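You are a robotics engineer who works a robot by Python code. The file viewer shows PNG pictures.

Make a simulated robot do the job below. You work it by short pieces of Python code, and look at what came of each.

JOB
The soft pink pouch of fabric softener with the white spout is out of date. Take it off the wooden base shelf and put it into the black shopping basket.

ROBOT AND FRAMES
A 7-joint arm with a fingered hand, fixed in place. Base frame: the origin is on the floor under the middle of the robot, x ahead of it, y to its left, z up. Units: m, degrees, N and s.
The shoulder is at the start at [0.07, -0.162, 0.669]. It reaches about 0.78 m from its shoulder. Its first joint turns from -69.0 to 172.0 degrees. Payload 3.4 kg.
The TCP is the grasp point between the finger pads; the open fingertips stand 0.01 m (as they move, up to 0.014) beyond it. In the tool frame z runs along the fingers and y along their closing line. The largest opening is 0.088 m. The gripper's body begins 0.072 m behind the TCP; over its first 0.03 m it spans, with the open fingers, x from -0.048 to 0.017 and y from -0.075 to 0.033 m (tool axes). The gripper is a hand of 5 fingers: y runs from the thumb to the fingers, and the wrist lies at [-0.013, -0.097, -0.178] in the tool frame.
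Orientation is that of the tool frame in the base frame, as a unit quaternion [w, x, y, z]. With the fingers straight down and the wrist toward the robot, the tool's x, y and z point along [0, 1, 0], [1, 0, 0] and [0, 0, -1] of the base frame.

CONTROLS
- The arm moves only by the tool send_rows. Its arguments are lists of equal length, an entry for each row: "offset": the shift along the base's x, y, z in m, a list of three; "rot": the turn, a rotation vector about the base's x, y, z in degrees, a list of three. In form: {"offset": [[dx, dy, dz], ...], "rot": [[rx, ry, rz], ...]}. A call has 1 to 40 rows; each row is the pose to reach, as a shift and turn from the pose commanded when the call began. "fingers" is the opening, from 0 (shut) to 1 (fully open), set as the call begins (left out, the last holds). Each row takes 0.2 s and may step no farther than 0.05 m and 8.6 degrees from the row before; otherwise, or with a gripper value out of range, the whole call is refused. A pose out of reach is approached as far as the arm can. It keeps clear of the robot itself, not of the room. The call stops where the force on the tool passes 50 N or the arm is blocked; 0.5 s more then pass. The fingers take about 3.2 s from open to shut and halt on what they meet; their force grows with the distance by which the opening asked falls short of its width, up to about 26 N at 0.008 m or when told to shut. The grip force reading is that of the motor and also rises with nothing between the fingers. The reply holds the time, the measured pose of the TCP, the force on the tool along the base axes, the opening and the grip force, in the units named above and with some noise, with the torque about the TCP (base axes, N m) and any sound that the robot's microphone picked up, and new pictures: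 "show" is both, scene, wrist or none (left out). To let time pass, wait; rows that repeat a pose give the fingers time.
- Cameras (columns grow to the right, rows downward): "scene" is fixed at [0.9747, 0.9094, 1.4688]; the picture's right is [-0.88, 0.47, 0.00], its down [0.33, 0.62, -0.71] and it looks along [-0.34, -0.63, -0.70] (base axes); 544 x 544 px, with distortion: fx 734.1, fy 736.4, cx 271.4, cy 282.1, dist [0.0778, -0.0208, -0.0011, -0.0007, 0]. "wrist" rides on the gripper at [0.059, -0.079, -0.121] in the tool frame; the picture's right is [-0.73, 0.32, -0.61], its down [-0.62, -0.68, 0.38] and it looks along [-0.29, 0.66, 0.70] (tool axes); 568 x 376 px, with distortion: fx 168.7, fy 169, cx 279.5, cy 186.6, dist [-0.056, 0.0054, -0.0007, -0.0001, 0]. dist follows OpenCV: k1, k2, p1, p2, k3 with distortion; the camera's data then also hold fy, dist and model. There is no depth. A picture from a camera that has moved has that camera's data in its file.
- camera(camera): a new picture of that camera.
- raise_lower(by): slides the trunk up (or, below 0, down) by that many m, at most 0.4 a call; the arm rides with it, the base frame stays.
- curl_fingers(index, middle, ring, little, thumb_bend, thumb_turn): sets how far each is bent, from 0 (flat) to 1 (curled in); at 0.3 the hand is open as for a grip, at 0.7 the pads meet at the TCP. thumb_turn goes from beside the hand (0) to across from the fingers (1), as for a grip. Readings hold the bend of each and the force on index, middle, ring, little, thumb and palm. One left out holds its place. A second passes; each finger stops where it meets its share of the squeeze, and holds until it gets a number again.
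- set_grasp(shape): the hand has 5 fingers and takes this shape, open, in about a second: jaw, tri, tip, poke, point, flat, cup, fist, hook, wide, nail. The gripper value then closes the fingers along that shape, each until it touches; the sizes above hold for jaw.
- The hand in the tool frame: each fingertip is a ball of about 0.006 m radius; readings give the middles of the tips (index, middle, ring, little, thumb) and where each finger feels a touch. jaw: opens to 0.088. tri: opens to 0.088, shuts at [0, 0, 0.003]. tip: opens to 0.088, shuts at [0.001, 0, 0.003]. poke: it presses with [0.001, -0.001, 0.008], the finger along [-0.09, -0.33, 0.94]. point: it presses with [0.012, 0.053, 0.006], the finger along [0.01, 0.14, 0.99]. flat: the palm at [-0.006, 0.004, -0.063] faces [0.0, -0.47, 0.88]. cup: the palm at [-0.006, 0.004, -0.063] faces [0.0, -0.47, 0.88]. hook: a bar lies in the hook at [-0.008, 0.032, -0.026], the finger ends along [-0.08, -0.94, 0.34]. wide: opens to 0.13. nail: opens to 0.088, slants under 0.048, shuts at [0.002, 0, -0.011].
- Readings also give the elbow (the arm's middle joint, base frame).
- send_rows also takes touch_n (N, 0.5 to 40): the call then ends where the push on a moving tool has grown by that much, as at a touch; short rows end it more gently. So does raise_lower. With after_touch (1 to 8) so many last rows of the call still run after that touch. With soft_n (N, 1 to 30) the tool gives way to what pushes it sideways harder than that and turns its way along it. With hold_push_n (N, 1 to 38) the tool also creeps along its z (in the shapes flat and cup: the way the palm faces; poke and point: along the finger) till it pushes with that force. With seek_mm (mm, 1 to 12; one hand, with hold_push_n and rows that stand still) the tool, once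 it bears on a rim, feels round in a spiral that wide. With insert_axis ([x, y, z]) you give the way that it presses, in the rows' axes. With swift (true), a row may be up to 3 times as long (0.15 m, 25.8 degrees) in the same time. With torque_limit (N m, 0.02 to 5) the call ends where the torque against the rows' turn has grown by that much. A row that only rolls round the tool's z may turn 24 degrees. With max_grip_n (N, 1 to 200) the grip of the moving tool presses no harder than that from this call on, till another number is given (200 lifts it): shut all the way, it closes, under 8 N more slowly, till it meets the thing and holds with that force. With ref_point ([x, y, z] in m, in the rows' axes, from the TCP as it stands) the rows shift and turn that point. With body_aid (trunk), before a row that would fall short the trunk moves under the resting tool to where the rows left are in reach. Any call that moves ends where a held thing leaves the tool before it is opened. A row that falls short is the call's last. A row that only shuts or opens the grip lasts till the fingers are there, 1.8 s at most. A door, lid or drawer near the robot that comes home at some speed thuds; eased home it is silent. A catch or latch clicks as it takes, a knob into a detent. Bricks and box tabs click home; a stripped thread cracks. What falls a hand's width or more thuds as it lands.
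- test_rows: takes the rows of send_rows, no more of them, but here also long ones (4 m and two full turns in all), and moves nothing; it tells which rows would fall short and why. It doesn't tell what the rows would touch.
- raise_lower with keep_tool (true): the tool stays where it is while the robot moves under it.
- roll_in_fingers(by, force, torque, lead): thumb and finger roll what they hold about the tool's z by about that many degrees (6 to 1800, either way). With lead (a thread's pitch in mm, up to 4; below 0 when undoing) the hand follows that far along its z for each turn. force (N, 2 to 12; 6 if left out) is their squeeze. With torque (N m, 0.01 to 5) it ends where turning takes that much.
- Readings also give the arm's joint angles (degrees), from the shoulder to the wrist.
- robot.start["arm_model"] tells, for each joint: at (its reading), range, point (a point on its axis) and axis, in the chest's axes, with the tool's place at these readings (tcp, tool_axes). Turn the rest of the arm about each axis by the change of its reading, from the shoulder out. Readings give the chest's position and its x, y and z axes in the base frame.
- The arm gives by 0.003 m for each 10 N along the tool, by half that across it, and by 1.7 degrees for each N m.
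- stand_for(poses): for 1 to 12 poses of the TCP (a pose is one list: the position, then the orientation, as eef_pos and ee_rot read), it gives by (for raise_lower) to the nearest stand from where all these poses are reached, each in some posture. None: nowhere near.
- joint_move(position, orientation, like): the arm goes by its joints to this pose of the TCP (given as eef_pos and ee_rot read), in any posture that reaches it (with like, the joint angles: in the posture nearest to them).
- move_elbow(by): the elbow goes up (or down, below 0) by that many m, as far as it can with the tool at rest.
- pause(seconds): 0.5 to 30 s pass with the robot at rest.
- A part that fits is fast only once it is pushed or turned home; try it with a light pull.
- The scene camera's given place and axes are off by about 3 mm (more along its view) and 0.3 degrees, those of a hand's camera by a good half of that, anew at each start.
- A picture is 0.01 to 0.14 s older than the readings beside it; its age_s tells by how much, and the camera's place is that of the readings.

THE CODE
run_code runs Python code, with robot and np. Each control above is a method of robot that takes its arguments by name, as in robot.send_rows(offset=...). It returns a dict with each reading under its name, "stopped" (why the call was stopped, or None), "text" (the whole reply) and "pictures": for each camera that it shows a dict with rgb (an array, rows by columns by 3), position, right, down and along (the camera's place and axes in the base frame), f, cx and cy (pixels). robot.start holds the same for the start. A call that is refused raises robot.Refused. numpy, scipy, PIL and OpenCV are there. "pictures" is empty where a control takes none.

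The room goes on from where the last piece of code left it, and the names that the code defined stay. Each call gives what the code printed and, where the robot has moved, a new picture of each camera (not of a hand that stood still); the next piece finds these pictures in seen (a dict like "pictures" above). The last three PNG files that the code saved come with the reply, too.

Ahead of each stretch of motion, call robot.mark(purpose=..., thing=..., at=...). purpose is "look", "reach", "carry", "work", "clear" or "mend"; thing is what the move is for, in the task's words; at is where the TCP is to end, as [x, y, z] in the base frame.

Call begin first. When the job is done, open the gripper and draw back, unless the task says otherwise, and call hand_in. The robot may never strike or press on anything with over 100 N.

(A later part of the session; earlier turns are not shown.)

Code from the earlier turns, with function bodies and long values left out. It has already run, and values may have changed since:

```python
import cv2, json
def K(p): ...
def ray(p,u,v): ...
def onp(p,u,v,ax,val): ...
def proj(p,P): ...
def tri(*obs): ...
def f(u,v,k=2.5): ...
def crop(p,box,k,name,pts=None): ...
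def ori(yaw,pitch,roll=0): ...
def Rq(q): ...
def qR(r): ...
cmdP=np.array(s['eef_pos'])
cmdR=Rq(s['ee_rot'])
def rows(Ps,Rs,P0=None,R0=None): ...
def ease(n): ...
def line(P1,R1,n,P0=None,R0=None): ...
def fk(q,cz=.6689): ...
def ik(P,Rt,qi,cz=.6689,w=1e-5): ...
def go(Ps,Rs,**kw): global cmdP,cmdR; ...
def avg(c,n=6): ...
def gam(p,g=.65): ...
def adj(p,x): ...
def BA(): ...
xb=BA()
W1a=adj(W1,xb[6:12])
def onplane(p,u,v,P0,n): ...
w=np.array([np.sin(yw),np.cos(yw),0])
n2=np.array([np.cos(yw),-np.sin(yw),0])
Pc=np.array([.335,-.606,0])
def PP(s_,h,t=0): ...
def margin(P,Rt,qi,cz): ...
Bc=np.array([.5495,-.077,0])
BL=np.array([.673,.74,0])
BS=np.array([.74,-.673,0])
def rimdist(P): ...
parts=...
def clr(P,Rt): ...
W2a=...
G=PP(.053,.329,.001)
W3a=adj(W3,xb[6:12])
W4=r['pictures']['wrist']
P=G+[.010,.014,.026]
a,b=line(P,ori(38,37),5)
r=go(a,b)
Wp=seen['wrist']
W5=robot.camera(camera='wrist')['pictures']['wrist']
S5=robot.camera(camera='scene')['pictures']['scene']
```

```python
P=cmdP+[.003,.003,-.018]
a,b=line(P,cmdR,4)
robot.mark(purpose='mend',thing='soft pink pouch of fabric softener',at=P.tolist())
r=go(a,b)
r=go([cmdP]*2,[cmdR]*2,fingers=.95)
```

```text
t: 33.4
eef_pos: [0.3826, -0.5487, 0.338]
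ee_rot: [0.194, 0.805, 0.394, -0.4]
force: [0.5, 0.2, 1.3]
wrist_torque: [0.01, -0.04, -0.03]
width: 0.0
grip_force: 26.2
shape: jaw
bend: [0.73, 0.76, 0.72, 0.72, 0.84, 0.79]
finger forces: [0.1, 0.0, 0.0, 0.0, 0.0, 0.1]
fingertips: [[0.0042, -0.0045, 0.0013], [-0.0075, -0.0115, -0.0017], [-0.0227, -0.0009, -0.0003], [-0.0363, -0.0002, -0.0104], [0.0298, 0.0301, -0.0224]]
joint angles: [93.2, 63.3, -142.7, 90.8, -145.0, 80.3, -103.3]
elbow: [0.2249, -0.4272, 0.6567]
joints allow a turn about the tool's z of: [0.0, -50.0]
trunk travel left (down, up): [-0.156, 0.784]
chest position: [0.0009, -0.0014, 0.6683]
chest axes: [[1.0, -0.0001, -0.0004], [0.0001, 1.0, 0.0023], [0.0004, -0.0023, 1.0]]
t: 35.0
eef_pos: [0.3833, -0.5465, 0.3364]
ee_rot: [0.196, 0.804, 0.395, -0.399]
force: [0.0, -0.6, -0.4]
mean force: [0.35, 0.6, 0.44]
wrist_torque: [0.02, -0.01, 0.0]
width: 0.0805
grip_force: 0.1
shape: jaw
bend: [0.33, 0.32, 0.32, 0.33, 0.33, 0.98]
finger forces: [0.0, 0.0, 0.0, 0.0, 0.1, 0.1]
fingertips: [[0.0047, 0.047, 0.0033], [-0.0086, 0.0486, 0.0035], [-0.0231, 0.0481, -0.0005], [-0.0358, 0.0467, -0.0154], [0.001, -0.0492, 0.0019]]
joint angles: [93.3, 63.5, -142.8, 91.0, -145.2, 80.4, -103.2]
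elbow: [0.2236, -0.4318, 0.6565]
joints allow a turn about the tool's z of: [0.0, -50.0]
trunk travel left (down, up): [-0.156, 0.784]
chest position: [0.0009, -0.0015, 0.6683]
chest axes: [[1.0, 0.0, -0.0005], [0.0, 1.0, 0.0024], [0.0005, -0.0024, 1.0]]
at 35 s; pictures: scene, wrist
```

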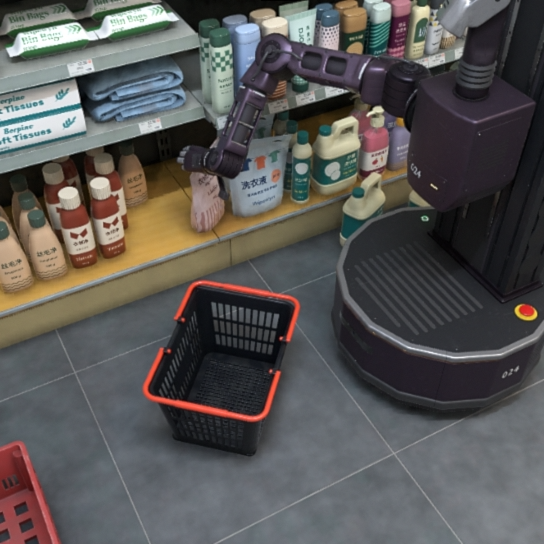

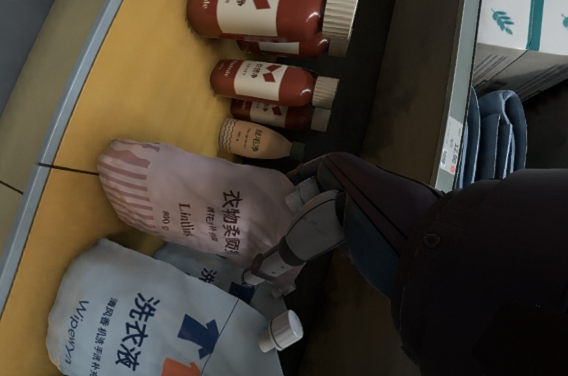

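```python
S6=avg('scene',4);W6=avg('wrist',4);S6a=adj(S6,xb[:6]);W6a=adj(W6,xb[6:12])
crop(gam(W6a,.55),(85,125,330,310),6,'a.png')
crop(gam(S6,.8),(170,130,250,245),10,'b.png')
crop(gam(W3a,.55),(80,135,325,300),6,'c.png')
for n,a,b,c in [('char',(226.5,248.5),(223,233),(222,207.5)),('char2',(234.5,249.5),(235,235),(238.5,209)),('L',(207,256.3),(194,240.5),(178.5,216)),('8',(203,262),(186,245),(166.5,222)),('redtop',(182,242.5),(164,219.5),(138,184.5)),('red2',(183.5,230.5),(168.3,205),(146.5,164.5)),('foot',(160,224),(133,193),(96,147))]:
    X,e=tri((W1a,*a),(W2a,*b),(W3a,*c));print(n,X,e,'s',round((X-Pc)@w,3),'t',round((X-Pc)@n2,3))
```

```text
char [ 0.3671 -0.5545  0.2851] [0.0005, 0.0005, 0.0007] s 0.06 t -0.006
char2 [ 0.3704 -0.5506  0.3024] [0.0004, 0.0009, 0.0007] s 0.065 t -0.006
L [ 0.3438 -0.5625  0.2409] [0.001, 0.0007, 0.001] s 0.04 t -0.02
8 [ 0.3287 -0.5737  0.2212] [0.0008, 0.001, 0.0003] s 0.022 t -0.025
redtop [ 0.3619 -0.5445  0.2018] [0.0011, 0.0011, 0.0011] s 0.065 t -0.017
red2 [ 0.3821 -0.5419  0.2056] [0.0013, 0.0009, 0.0011] s 0.079 t -0.002
foot [ 0.3807 -0.5515  0.1223] [0.0005, 0.001, 0.0007] s 0.071 t 0.002
at 36 s; pictures: a.png, b.png, c.png
```

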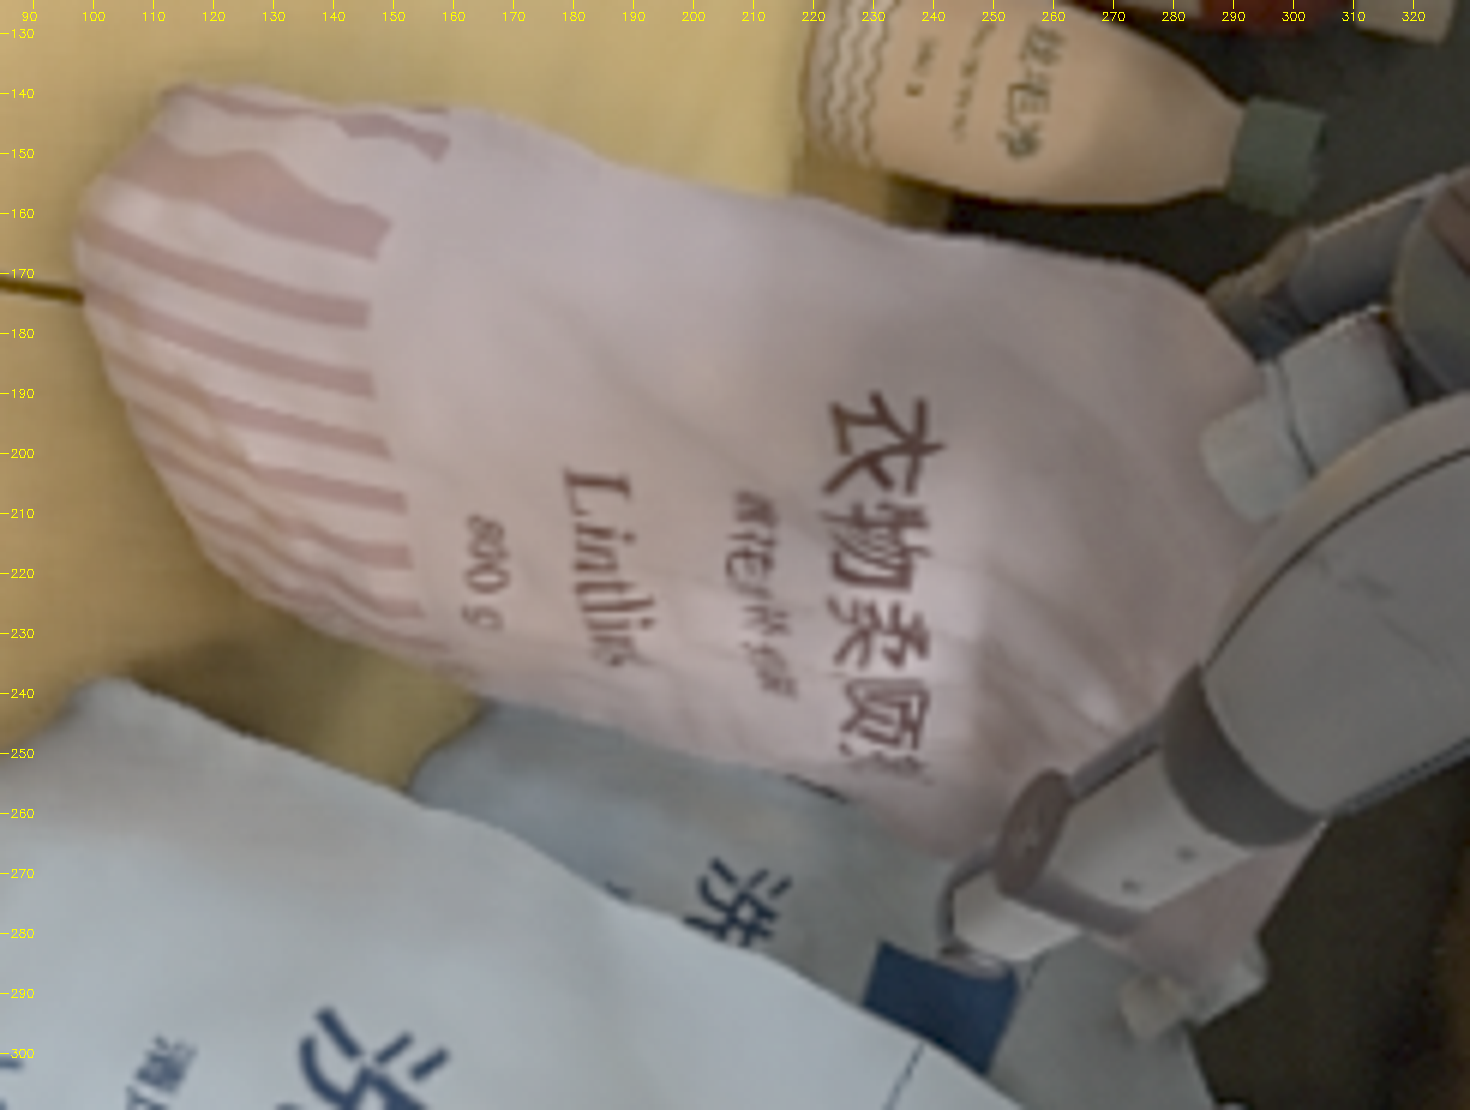

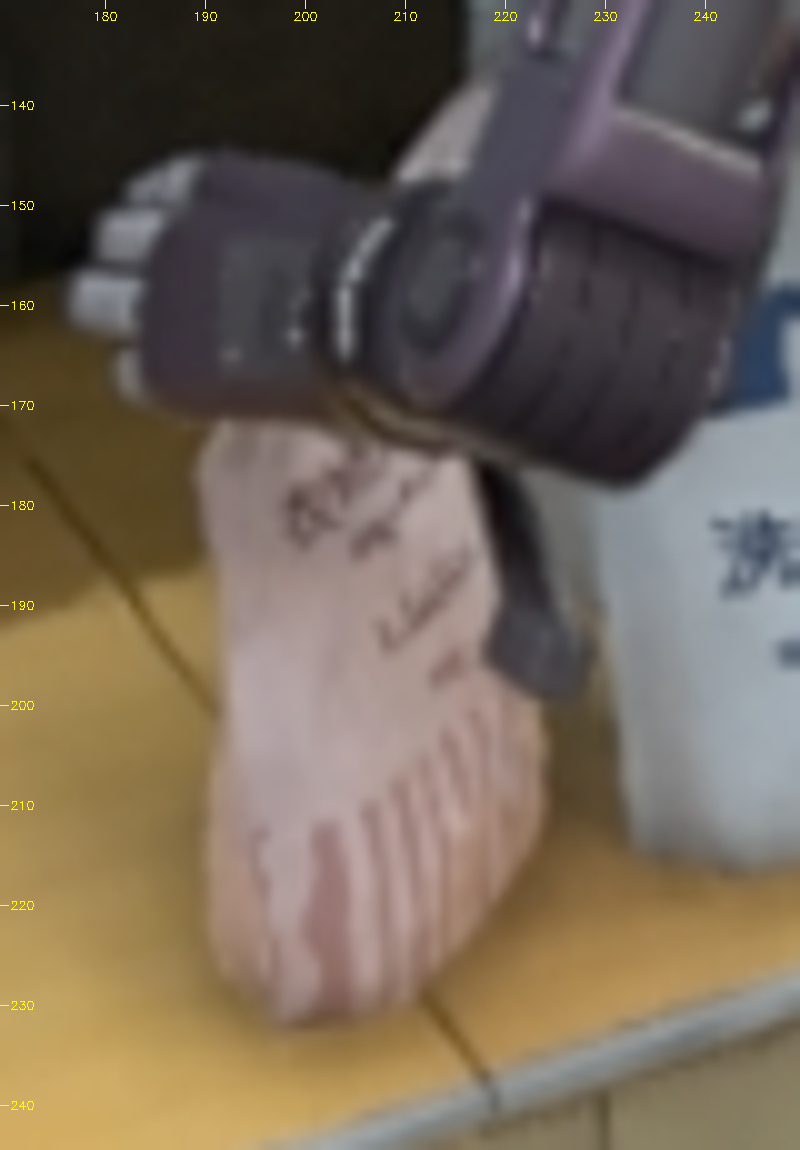

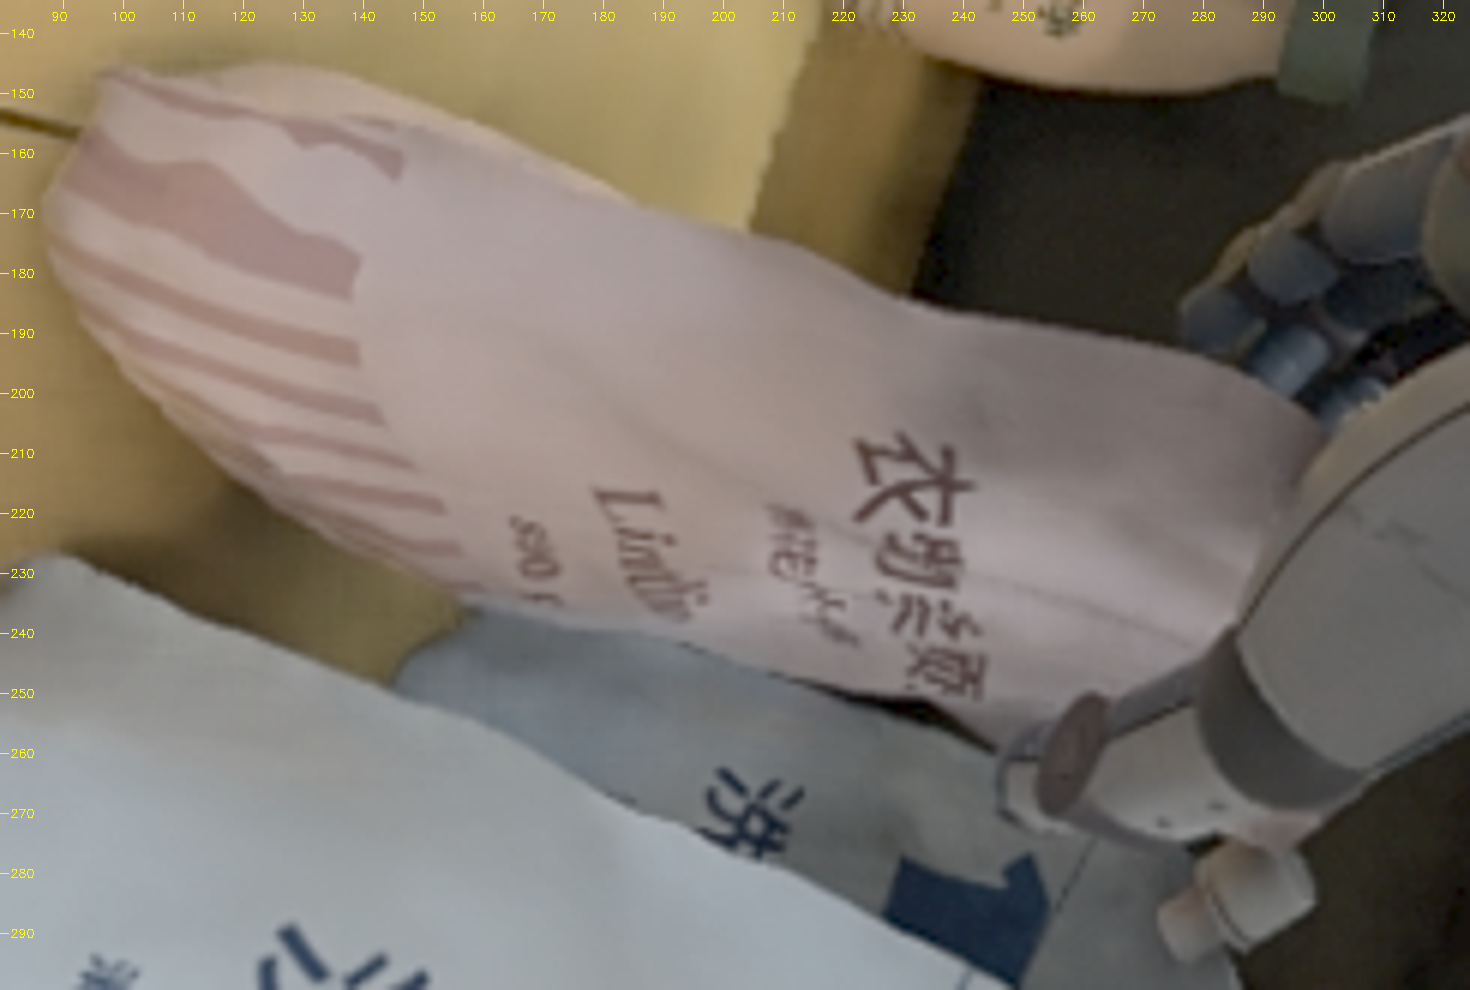

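```python
for n,z,a,b in [('char',.2851,(223,192),(198,182)),('char2',.3024,(238.5,191),(198.5,178)),('L',.2409,(178.5,203),(207.5,194.5)),('8',.2212,(165,211),(212.5,197.8)),('redtop',.2018,(147.3,168),(203.3,211.5)),('red2',.2056,(158,151.5),(196,212.5)),('foot',.1223,(112,140.5),(197.5,231.5))]:
    print(n,onp(W6a,*a,2,z),onp(S6a,*b,2,z),tri((W6a,*a),(S6a,*b)))
for a in [(97,165),(105,192),(120,219),(140,231),(165,241)]: print('foot',a,onp(W6a,*a,2,.125))
for a in [(190,222),(197.5,232),(210,229.5),(217,222),(224,211)]: print('footS',a,onp(S6a,*a,2,.13))
print('edge',tri((W6a,274,169),(S6a,189,177)),onp(W6a,274,169,2,.335),onp(S6a,189,177,2,.335))
print('edge low',onp(W6a,159,142.5,2,.207),onp(W6a,200,156,2,.26))
print('topback',onp(W6a,288,296,2,.35),onp(S6a,220,137,2,.35))
```

```text
char [ 0.3943 -0.545   0.2851] [ 0.3948 -0.5532  0.2851] (array([ 0.3927, -0.56  ,  0.2782]), [0.0013, 0.0013])
char2 [ 0.3997 -0.5395  0.3024] [ 0.3951 -0.5467  0.3024] (array([ 0.3979, -0.5431,  0.3029]), [0.0026, 0.0026])
L [ 0.3701 -0.5458  0.2409] [ 0.3734 -0.5461  0.2409] (array([ 0.3662, -0.5637,  0.226 ]), [0.0001, 0.0001])
8 [ 0.3554 -0.5533  0.2212] [ 0.3579 -0.5501  0.2212] (array([ 0.3499, -0.5701,  0.2049]), [0.0007, 0.0007])
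redtop [ 0.3948 -0.534   0.2018] [ 0.3954 -0.531   0.2018] (array([ 0.3942, -0.5356,  0.1988]), [0.0009, 0.0009])
red2 [ 0.414  -0.536   0.2056] [ 0.4162 -0.532   0.2056] (array([ 0.414 , -0.5392,  0.2005]), [0.001, 0.001])
foot [ 0.4124 -0.5443  0.1223] [ 0.4098 -0.5498  0.1223] (array([ 0.4127, -0.5402,  0.1303]), [0.0009, 0.0009])
foot (97, 165) [ 0.3799 -0.5367  0.125 ]
foot (105, 192) [ 0.3492 -0.5542  0.125 ]
foot (120, 219) [ 0.3128 -0.5832  0.125 ]
foot (140, 231) [ 0.2909 -0.6203  0.125 ]
foot (165, 241) [ 0.2634 -0.6802  0.125 ]
footS (190, 222) [ 0.4148 -0.5882  0.13  ]
footS (197.5, 232) [ 0.4138 -0.5396  0.13  ]
footS (210, 229.5) [ 0.3789 -0.5329  0.13  ]
footS (217, 222) [ 0.3479 -0.5528  0.13  ]
footS (224, 211) [ 0.3095 -0.5871  0.13  ]
edge (array([ 0.4267, -0.5298,  0.3295]), [0.0016, 0.0016]) [ 0.4228 -0.5134  0.335 ] [ 0.4308 -0.521   0.335 ]
edge low [ 0.4228 -0.5324  0.207 ] [ 0.42   -0.5302  0.26  ]
topback [0.6698 0.1243 0.35  ] [ 0.2931 -0.6247  0.35  ]
at 36 s; pictures: none, as the robot has not moved
```

```python
from scipy.interpolate import PchipInterpolator
yw=np.radians(52);w=np.array([np.sin(yw),np.cos(yw),0]);n2=np.array([np.cos(yw),-np.sin(yw),0]);Pc=np.array([.353,-.586,0])
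def path(way,n):
    V=np.array([np.r_[P,y_,p_] for P,y_,p_ in way],float)
    d=np.linalg.norm(np.diff(V*[1,1,1,.002,.002],axis=0),axis=1);u=np.r_[0,np.cumsum(d)]/d.sum()
    X=PchipInterpolator(u,V)(ease(n))
    return [x[:3] for x in X],[ori(x[3],x[4]) for x in X]
G=PP(.04,.24,.003)
ok=None
for yw_,pt in ((50,26),(48,28),(46,30),(46,33)):
    way=[(cmdP,38,37),(PP(.064,.315,-.001),yw_-3,37),(PP(.062,.26,.002),yw_,pt+4),(G,yw_,pt)]
    a,b=path(way,12)
    t=robot.test_rows(**rows(a,b))['text'];print(yw_,pt,t)
    if t.startswith('every'): ok=(yw_,pt);break
if ok:
    robot.mark(purpose='mend',thing='soft pink pouch of fabric softener',at=G.tolist())
    r=go(a,b)
    W7=robot.camera(camera='wrist')['pictures']['wrist'];crop(gam(W7,.55),(100,90,400,330),4,'a.png')
    S7=robot.camera(camera='scene')['pictures']['scene'];crop(gam(S7,.8),(150,105,270,250),8,'b.png')
```

```text
50 26 every row is in reach
fingertips at the last pose, as now bent (base frame): [[0.416, -0.6, 0.234], [0.412, -0.605, 0.247], [0.41, -0.607, 0.26], [0.414, -0.6, 0.279], [0.354, -0.527, 0.239]]
t: 38.6
eef_pos: [0.3889, -0.5623, 0.238]
ee_rot: [0.181, 0.797, 0.291, -0.497]
force: [0.0, 0.8, -0.7]
wrist_torque: [-0.03, 0.05, 0.01]
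width: 0.0799
grip_force: 0.1
shape: jaw
bend: [0.33, 0.32, 0.32, 0.33, 0.33, 0.98]
finger forces: [0.0, 0.0, 0.0, 0.0, 0.1, 0.0]
fingertips: [[0.0047, 0.047, 0.0033], [-0.0086, 0.0486, 0.0035], [-0.0231, 0.0481, -0.0005], [-0.0358, 0.0467, -0.0154], [0.001, -0.0492, 0.0019]]
joint angles: [61.2, 38.8, -132.2, 40.4, -127.9, 73.4, -111.0]
elbow: [0.2825, -0.3372, 0.5314]
joints allow a turn about the tool's z of: [10.0, -50.0]
trunk travel left (down, up): [-0.156, 0.784]
chest position: [-0.0003, -0.0007, 0.6704]
chest axes: [[1.0, 0.0001, -0.0008], [-0.0001, 1.0, 0.0021], [0.0008, -0.0021, 1.0]]
at 39 s; pictures: scene, wrist, a.png, b.png
```

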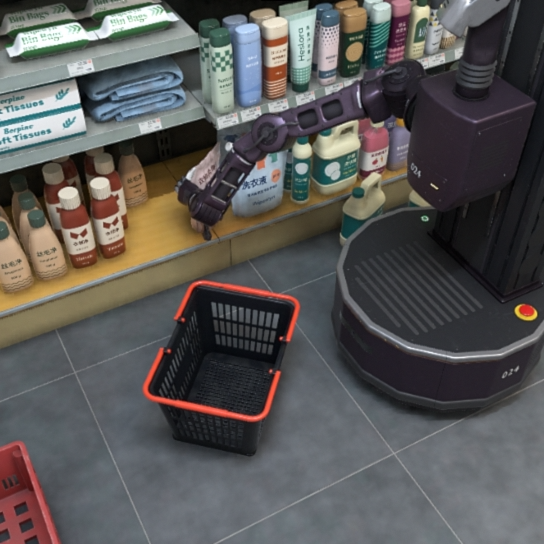

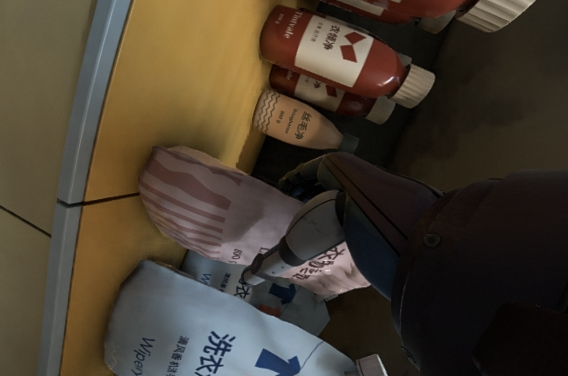

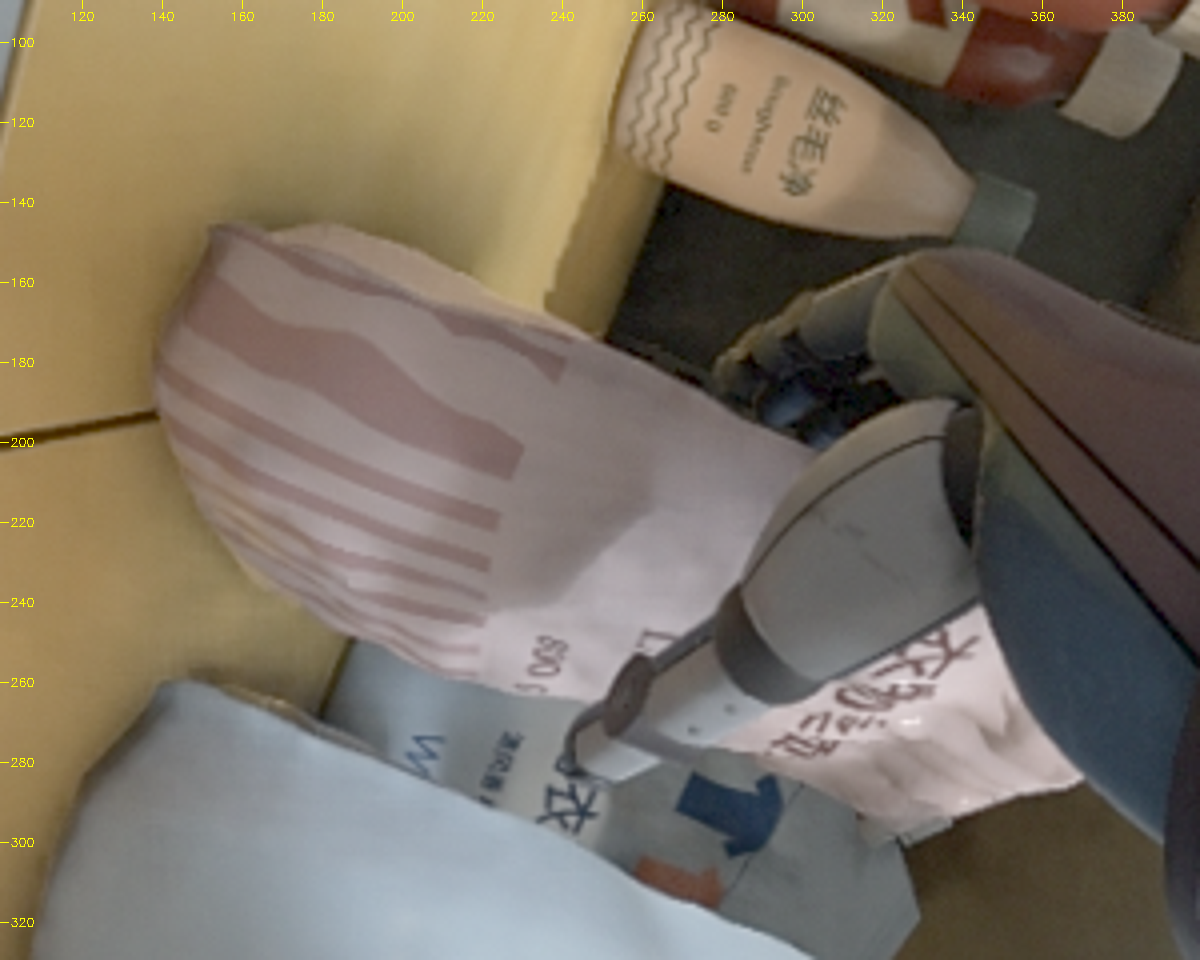

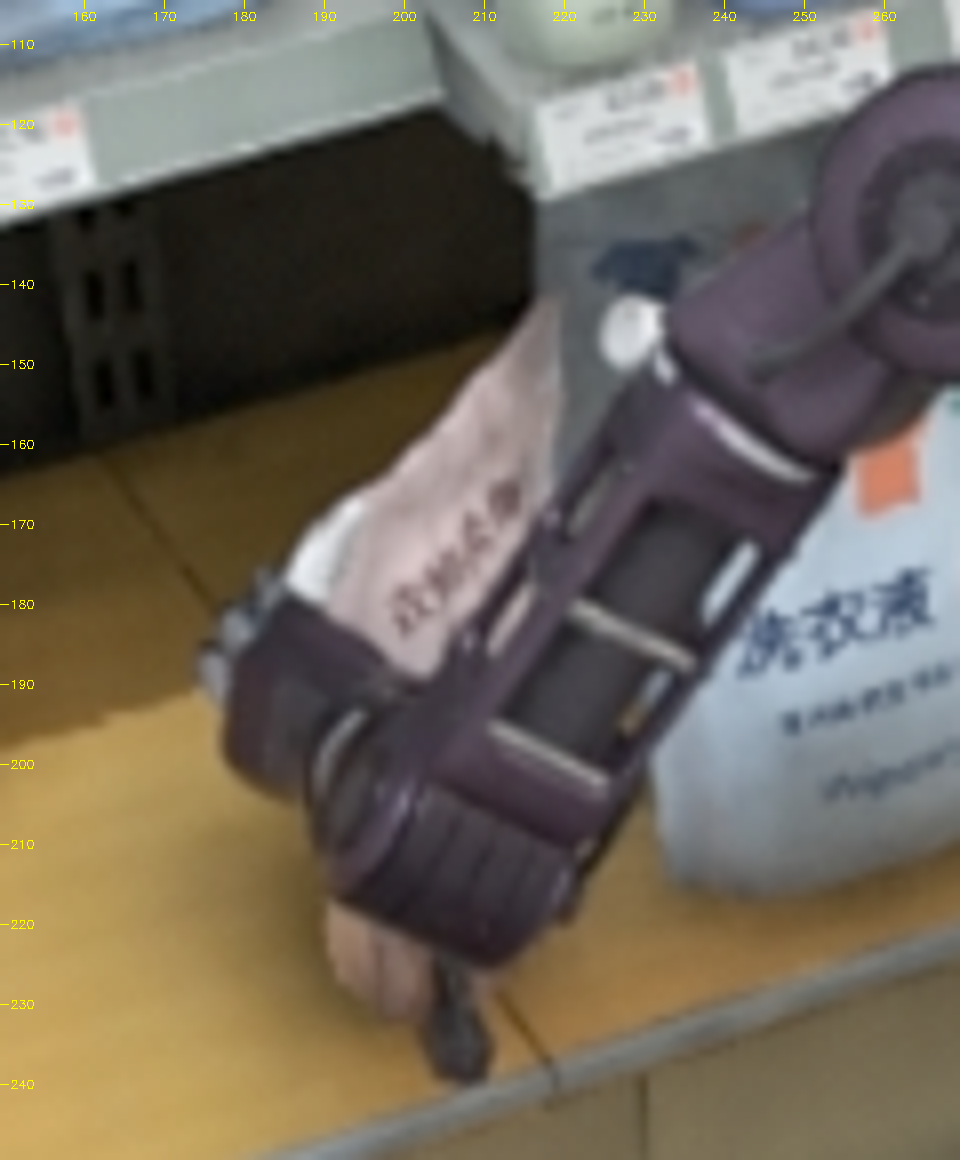

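```python
W7a=adj(W7,xb[6:12])
for n,a,b in [('L',(178.5,203),(259.5,247.5)),('8',(165,211),(237,249.5)),('redtop',(147.3,168),(227,209)),('red2',(158,151.5),(238.5,185)),('foot',(112,140.5),(152,147))]:
    X,e=tri((W6a,*a),(W7a,*b));print(n,X,e,Rq(r['ee_rot']).inv().apply(X-r['eef_pos']))
r=go([cmdP]*2,[cmdR]*2,fingers=.12)
```

```text
L [ 0.3687 -0.5473  0.2388] [0.0011, 0.0011] [-0.0032 -0.0244  0.0049]
8 [ 0.3548 -0.5527  0.2211] [0.0008, 0.0008] [ 0.0064 -0.0293  0.0253]
redtop [ 0.3947 -0.5293  0.2071] [0.0004, 0.0004] [ 0.0391 -0.0215 -0.0095]
red2 [ 0.4132 -0.5337  0.2077] [0.0007, 0.0007] [ 0.0435 -0.0062 -0.0199]
foot [ 0.4116 -0.5396  0.1293] [0.0006, 0.0006] [ 0.1117 -0.0026  0.0191]
t: 41.0
eef_pos: [0.3889, -0.5654, 0.2384]
ee_rot: [0.182, 0.796, 0.292, -0.499]
force: [-0.1, -1.5, -0.9]
mean force: [0.24, 0.04, -0.08]
wrist_torque: [-0.07, 0.13, 0.04]
width: 0.0073
grip_force: 5.6
shape: jaw
bend: [0.68, 0.67, 0.69, 0.7, 0.64, 1.0]
finger forces: [0.1, 0.0, 0.0, 0.0, 0.0, 0.0]
fingertips: [[0.005, 0.0086, 0.0035], [-0.0094, 0.0095, 0.0037], [-0.0243, 0.0057, 0.0012], [-0.0353, 0.0064, -0.01], [0.0028, -0.0111, 0.0014]]
joint angles: [61.3, 38.9, -132.3, 40.7, -127.9, 73.5, -111.0]
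elbow: [0.2829, -0.337, 0.5312]
joints allow a turn about the tool's z of: [10.0, -50.0]
trunk travel left (down, up): [-0.156, 0.784]
chest position: [-0.0002, -0.0009, 0.6703]
chest axes: [[1.0, 0.0, -0.001], [0.0, 1.0, 0.0025], [0.001, -0.0025, 1.0]]
at 41 s; pictures: scene, wrist
```

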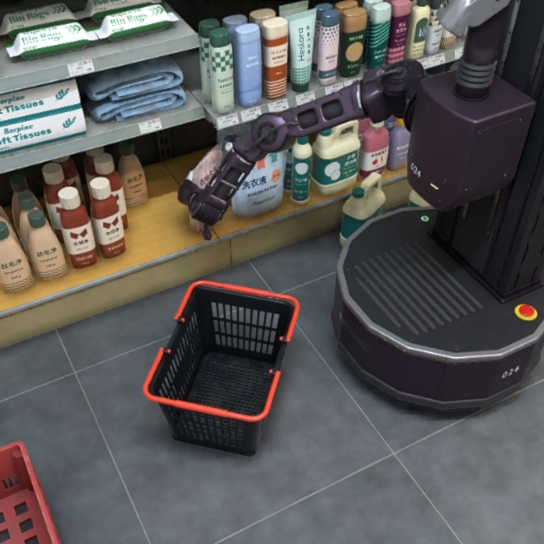

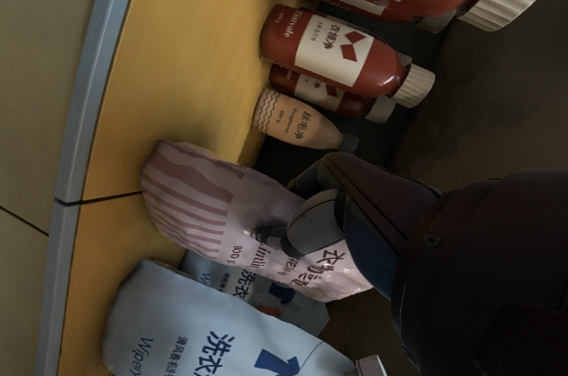

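```python
r=robot.curl_fingers(index=.72,middle=.71,ring=.75,little=.78,thumb_bend=.68,thumb_turn=1.0);print(r['text'])
W8=robot.camera(camera='wrist')['pictures']['wrist'];crop(gam(W8,.55),(130,120,390,320),5,'a.png')
```

```text
t: 43.1
eef_pos: [0.3879, -0.5632, 0.2403]
ee_rot: [0.18, 0.797, 0.29, -0.498]
force: [1.5, 0.3, 1.3]
mean force: [1.89, 0.0, 0.87]
wrist_torque: [0.02, 0.01, -0.04]
width: 0.0106
grip_force: 0.1
shape: fingers
bend: [0.7, 0.7, 0.74, 0.76, 0.7, 0.99]
finger forces: [0.1, 0.0, 0.0, 0.0, 0.0, 0.1]
fingertips: [[0.0051, 0.0061, 0.0034], [-0.0084, 0.006, 0.0036], [-0.0221, 0.0001, -0.0057], [-0.0311, -0.0017, -0.0173], [0.0041, -0.0191, 0.005]]
joint angles: [61.4, 38.9, -132.3, 40.8, -127.8, 73.5, -111.0]
elbow: [0.2823, -0.3385, 0.5326]
trunk travel left (down, up): [-0.156, 0.784]
chest position: [-0.0003, -0.0007, 0.6703]
chest axes: [[1.0, 0.0, -0.0007], [0.0, 1.0, 0.002], [0.0007, -0.002, 1.0]]
at 44 s; pictures: scene, wrist, a.png
```

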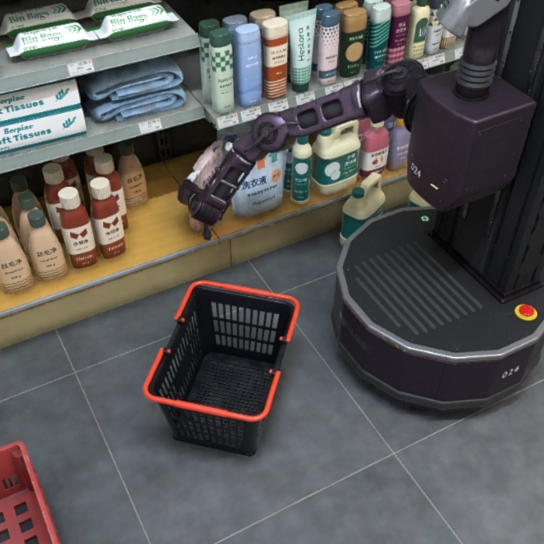

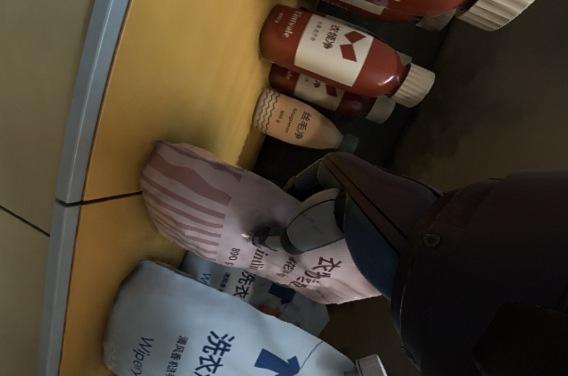

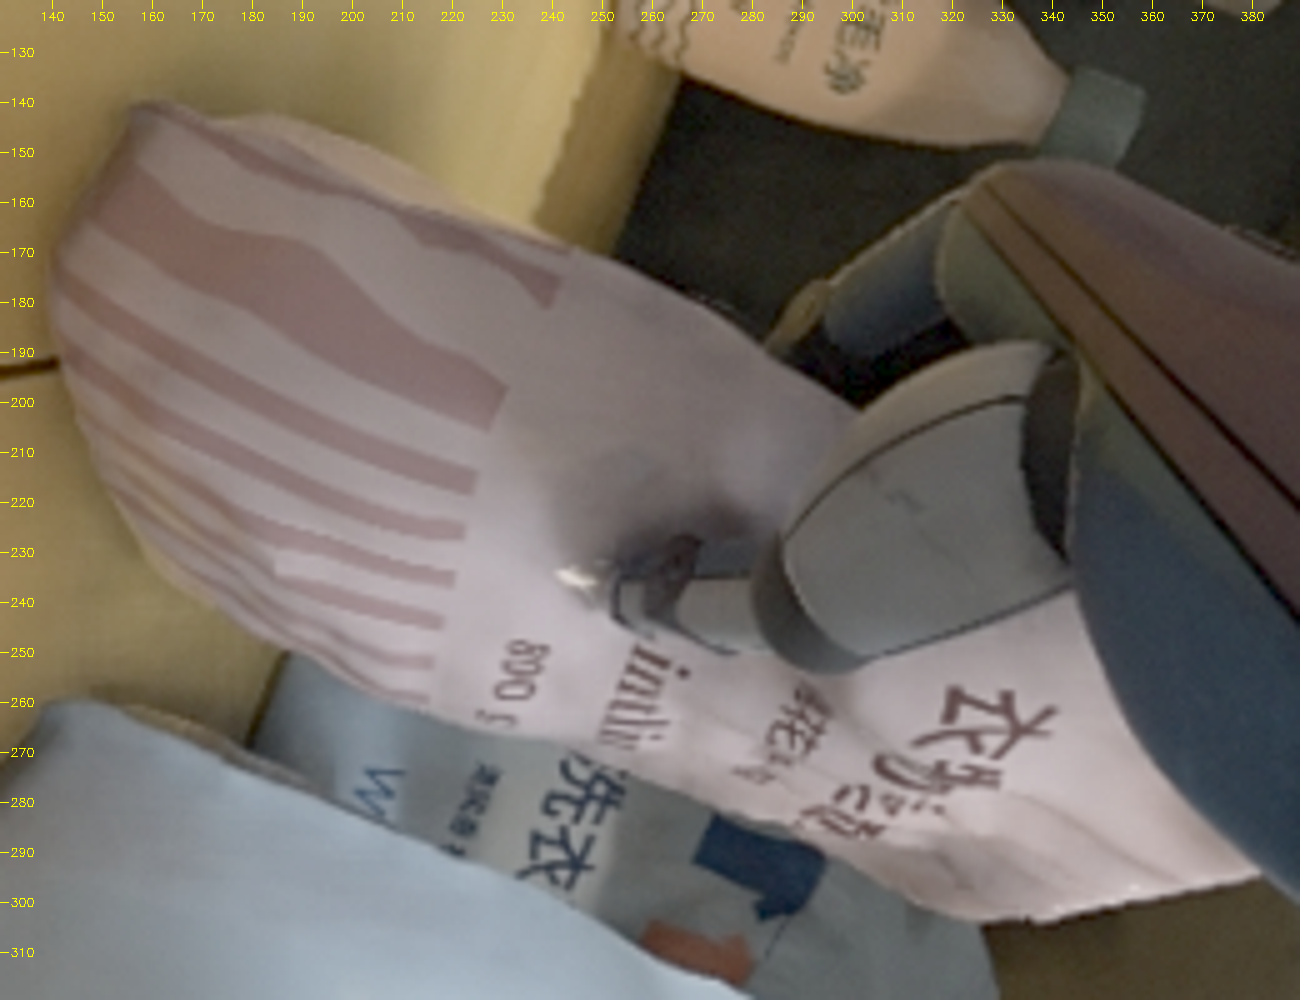

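```python
r=go([cmdP]*2,[cmdR]*2,fingers=0,max_grip_n=17)
```

```text
t: 44.5
eef_pos: [0.3892, -0.5637, 0.2385]
ee_rot: [0.181, 0.795, 0.291, -0.5]
force: [0.1, 0.0, 0.3]
mean force: [1.54, 0.05, 1.09]
wrist_torque: [-0.07, 0.2, 0.09]
width: 0.0
grip_force: 17.0
shape: jaw
bend: [0.7, 0.71, 0.71, 0.71, 0.69, 1.0]
finger forces: [0.0, 0.0, 0.1, 0.0, 0.0, 0.0]
fingertips: [[0.0034, 0.0059, 0.0027], [-0.0087, 0.0036, 0.002], [-0.0228, 0.0017, 0.0008], [-0.036, 0.0016, -0.0097], [0.0038, -0.0084, 0.0034]]
joint angles: [61.3, 38.9, -132.4, 40.7, -127.9, 73.5, -111.1]
elbow: [0.2834, -0.3392, 0.5313]
joints allow a turn about the tool's z of: [10.0, -50.0]
trunk travel left (down, up): [-0.156, 0.784]
chest position: [-0.0002, -0.0008, 0.6703]
chest axes: [[1.0, -0.0001, -0.0009], [0.0001, 1.0, 0.0022], [0.0009, -0.0022, 1.0]]
at 45 s; pictures: scene, wrist
```

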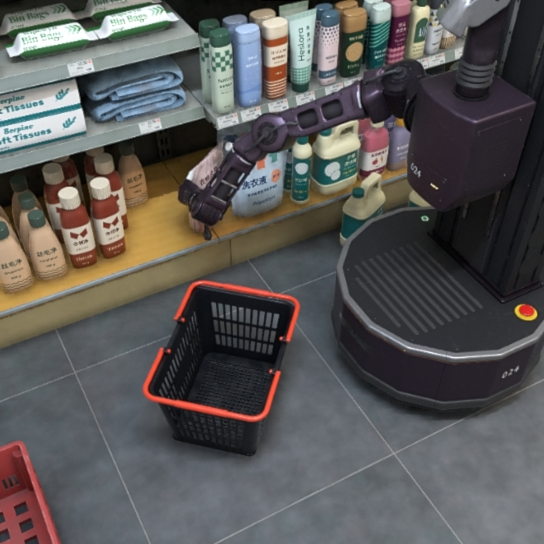

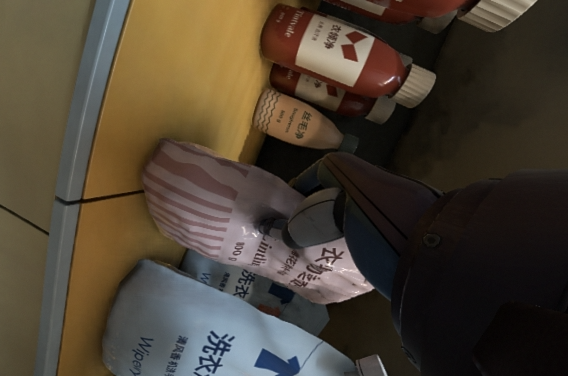

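```python
P=G+[.015,.012,.05]
a,b=line(P,ori(46,33),7)
robot.mark(purpose='carry',thing='soft pink pouch of fabric softener',at=P.tolist())
r=go(a,b)
```

```text
t: 47.3
eef_pos: [0.4023, -0.5527, 0.2905]
ee_rot: [0.178, 0.815, 0.329, -0.443]
force: [0.6, 0.4, -7.7]
wrist_torque: [0.03, -0.02, -0.01]
width: 0.0
grip_force: 16.7
shape: jaw
bend: [0.68, 0.71, 0.72, 0.72, 0.7, 0.97]
finger forces: [0.0, 0.0, 0.0, 0.0, 0.0, 0.0]
fingertips: [[0.0058, 0.0062, 0.003], [-0.0086, 0.0043, 0.003], [-0.0233, -0.0001, -0.0009], [-0.0363, 0.0008, -0.0094], [0.0095, -0.0049, 0.0021]]
joint angles: [77.0, 50.9, -134.2, 67.6, -135.3, 78.6, -105.0]
elbow: [0.2706, -0.3894, 0.6036]
joints allow a turn about the tool's z of: [10.0, -50.0]
trunk travel left (down, up): [-0.156, 0.784]
chest position: [0.0013, -0.0035, 0.6704]
chest axes: [[1.0, 0.0, -0.0015], [0.0, 1.0, 0.0034], [0.0015, -0.0034, 1.0]]
at 48 s; pictures: scene, wrist
```

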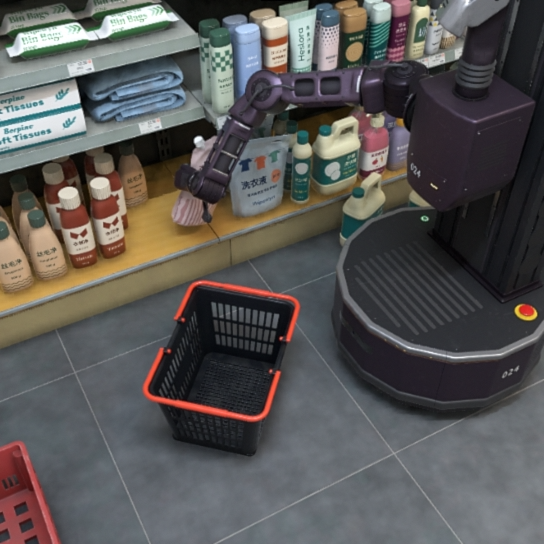

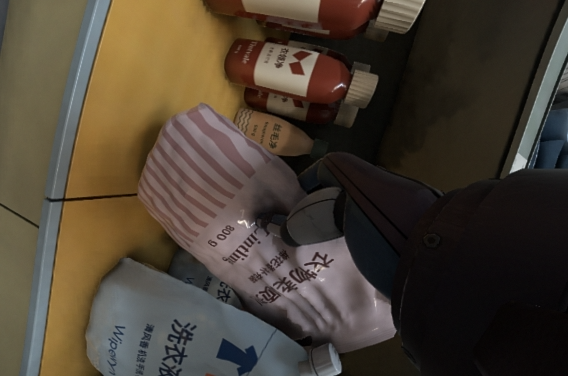

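```python
Wp=seen['wrist']
ok=None
for ex in (0,4,8):
    way=[(cmdP,46,33),([.44,-.513,.305],37,41+ex/2),([.475,-.445,.335],28,49+ex),([.505,-.35,.405],25,55+ex),([.54,-.21,.425],27,56+ex),([.565,-.095,.415],30,56+ex)]
    a,b=path(way,20)
    t=robot.test_rows(**rows(a,b))['text'];print(ex,t[:200])
    if t.startswith('every'): ok=ex;break
W9=robot.camera(camera='wrist')['pictures']['wrist']
def shift(A,B,box,m=25):
    g=lambda p:cv2.cvtColor(p['rgb'],cv2.COLOR_RGB2GRAY)
    T=g(A)[box[1]:box[3],box[0]:box[2]];I=g(B)[box[1]-m:box[3]+m,box[0]-m:box[2]+m]
    _,v,_,l=cv2.minMaxLoc(cv2.matchTemplate(I,T,cv2.TM_CCOEFF_NORMED));return l[0]-m,l[1]-m,round(v,2)
s1=shift(Wp,W9,(205,220,260,265));s2=shift(Wp,W9,(262,208,300,245));print(s1,s2)
if ok is not None and np.hypot(*s1[:2])<7 and s1[2]>.6 and np.hypot(*s2[:2])<8:
    robot.mark(purpose='carry',thing='soft pink pouch of fabric softener',at=list(way[-1][0]))
    r=go(a,b)
else:
    crop(gam(Wp,.55),(130,100,400,340),4,'a.png');crop(gam(W9,.55),(130,100,400,340),4,'b.png')
```

```text
0 every row is in reach
fingertips at the last pose, as now bent (base frame): [[0.572, -0.097, 0.409], [0.564, -0.104, 0.417], [0.556, -0.111, 0.428], [0.554, -0.116, 0.443], [0.564, -0.087, 0.408]]
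(0, 0, 0.98) (0, 0, 1.0)
t: 53.0
eef_pos: [0.5663, -0.0964, 0.4138]
ee_rot: [0.143, 0.829, 0.479, -0.252]
force: [-0.3, -0.4, -7.7]
wrist_torque: [-0.08, 0.08, -0.01]
width: 0.0
grip_force: 17.0
shape: jaw
bend: [0.67, 0.71, 0.72, 0.72, 0.71, 0.96]
finger forces: [0.1, 0.0, 0.0, 0.0, 0.0, 0.1]
fingertips: [[0.0048, 0.0085, 0.0042], [-0.0086, 0.0043, 0.003], [-0.0233, -0.0001, -0.0009], [-0.0363, 0.0008, -0.0094], [0.0101, -0.0052, 0.0015]]
joint angles: [103.8, -4.1, -142.0, 68.5, -91.5, 80.7, -92.2]
elbow: [0.3734, -0.1223, 0.7213]
joints allow a turn about the tool's z of: [0.0, -70.0]
trunk travel left (down, up): [-0.156, 0.784]
chest position: [0.0016, -0.0004, 0.6693]
chest axes: [[1.0, 0.0, -0.0023], [0.0, 1.0, 0.001], [0.0023, -0.001, 1.0]]
at 53 s; pictures: scene, wrist
```

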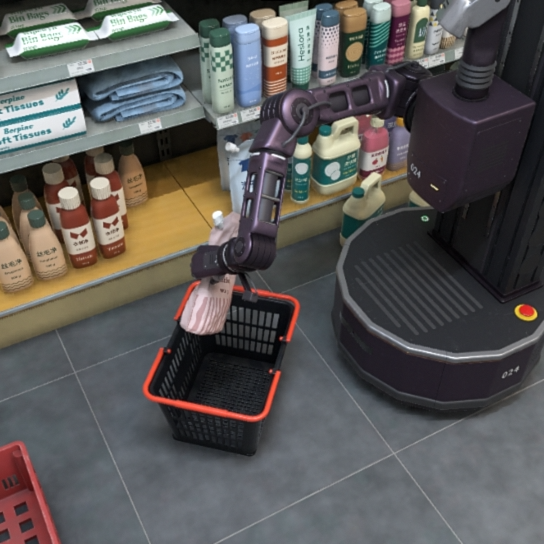

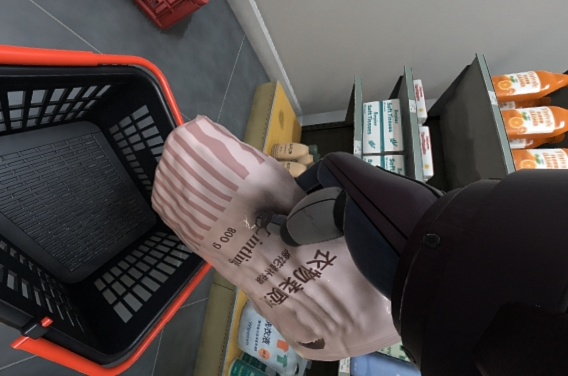

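```python
Wc=adj(seen['wrist'],xb[6:12]);Sc=adj(seen['scene'],xb[:6])
T=np.array(r['eef_pos']);Rt=Rq(r['ee_rot'])
def bk(P): return np.array([(P-Bc)@BL,(P-Bc)@BS,P[2]]).round(3)
for yy in (32,42):
    nn=np.array([np.cos(np.radians(yy)),-np.sin(np.radians(yy)),0])
    for n,a_ in dict(foot=(200,115),botmid=(158,170),backbot=(152,205),backmid=(230,283),topback=(305,358),top=(392,340)).items(): print(yy,n,bk(onplane(Wc,*a_,T,nn)))
    for n,a_ in dict(spout=(217,214),topback=(238,212),foot=(183,328)).items(): print(yy,'S',n,bk(onplane(Sc,*a_,T,nn)))
X,e=tri((Wc,200,115),(Sc,183,328));print(bk(X),e,'TCP',bk(T))
for c,rr in parts: print(bk(T+Rt.apply(c)),rr)
for z in (.2,.17,.15,.13,.11): print(z,clr(np.r_[T[:2],z],Rt).round(3))
crop(gam(Sc,.8),(130,180,320,470),4,'a.png')
```

```text
32 foot [0.093 0.008 0.392]
32 botmid [0.054 0.015 0.301]
32 backbot [-0.006  0.026  0.212]
32 backmid [-0.292  0.078  0.195]
32 topback [-4.996  0.932 -0.402]
32 top [-0.333  0.085  0.555]
32 S spout [-0.146  0.051  0.457]
32 S topback [-0.528  0.121  0.144]
32 S foot [ 0.279 -0.026  0.574]
42 foot [0.093 0.025 0.374]
42 botmid [0.05  0.025 0.28 ]
42 backbot [-0.005  0.025  0.214]
42 backmid [-0.161  0.026  0.292]
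42 topback [-0.423  0.028  0.391]
42 top [-0.176  0.026  0.528]
42 S spout [-0.072  0.026  0.521]
42 S topback [-0.219  0.027  0.409]
42 S foot [0.164 0.025 0.436]
[0.091 0.056 0.345] [0.0025, 0.0025] TCP [-0.003  0.025  0.414]
[ 0.101 -0.087  0.488] 0.024
[ 0.086 -0.075  0.504] 0.012
[ 0.042 -0.043  0.526] 0.038
[ 0.062 -0.087  0.57 ] 0.042
[ 0.041 -0.014  0.482] 0.016
[ 0.023 -0.016  0.451] 0.014
0.2 [0.035 0.067 0.077 0.094 0.093 0.083]
0.17 [0.011 0.042 0.055 0.065 0.083 0.081]
0.15 [0.001 0.03  0.043 0.046 0.081 0.081]
0.13 [0.    0.024 0.034 0.027 0.081 0.081]
0.11 [0.    0.024 0.03  0.009 0.081 0.081]
at 53 s; pictures: a.png
```

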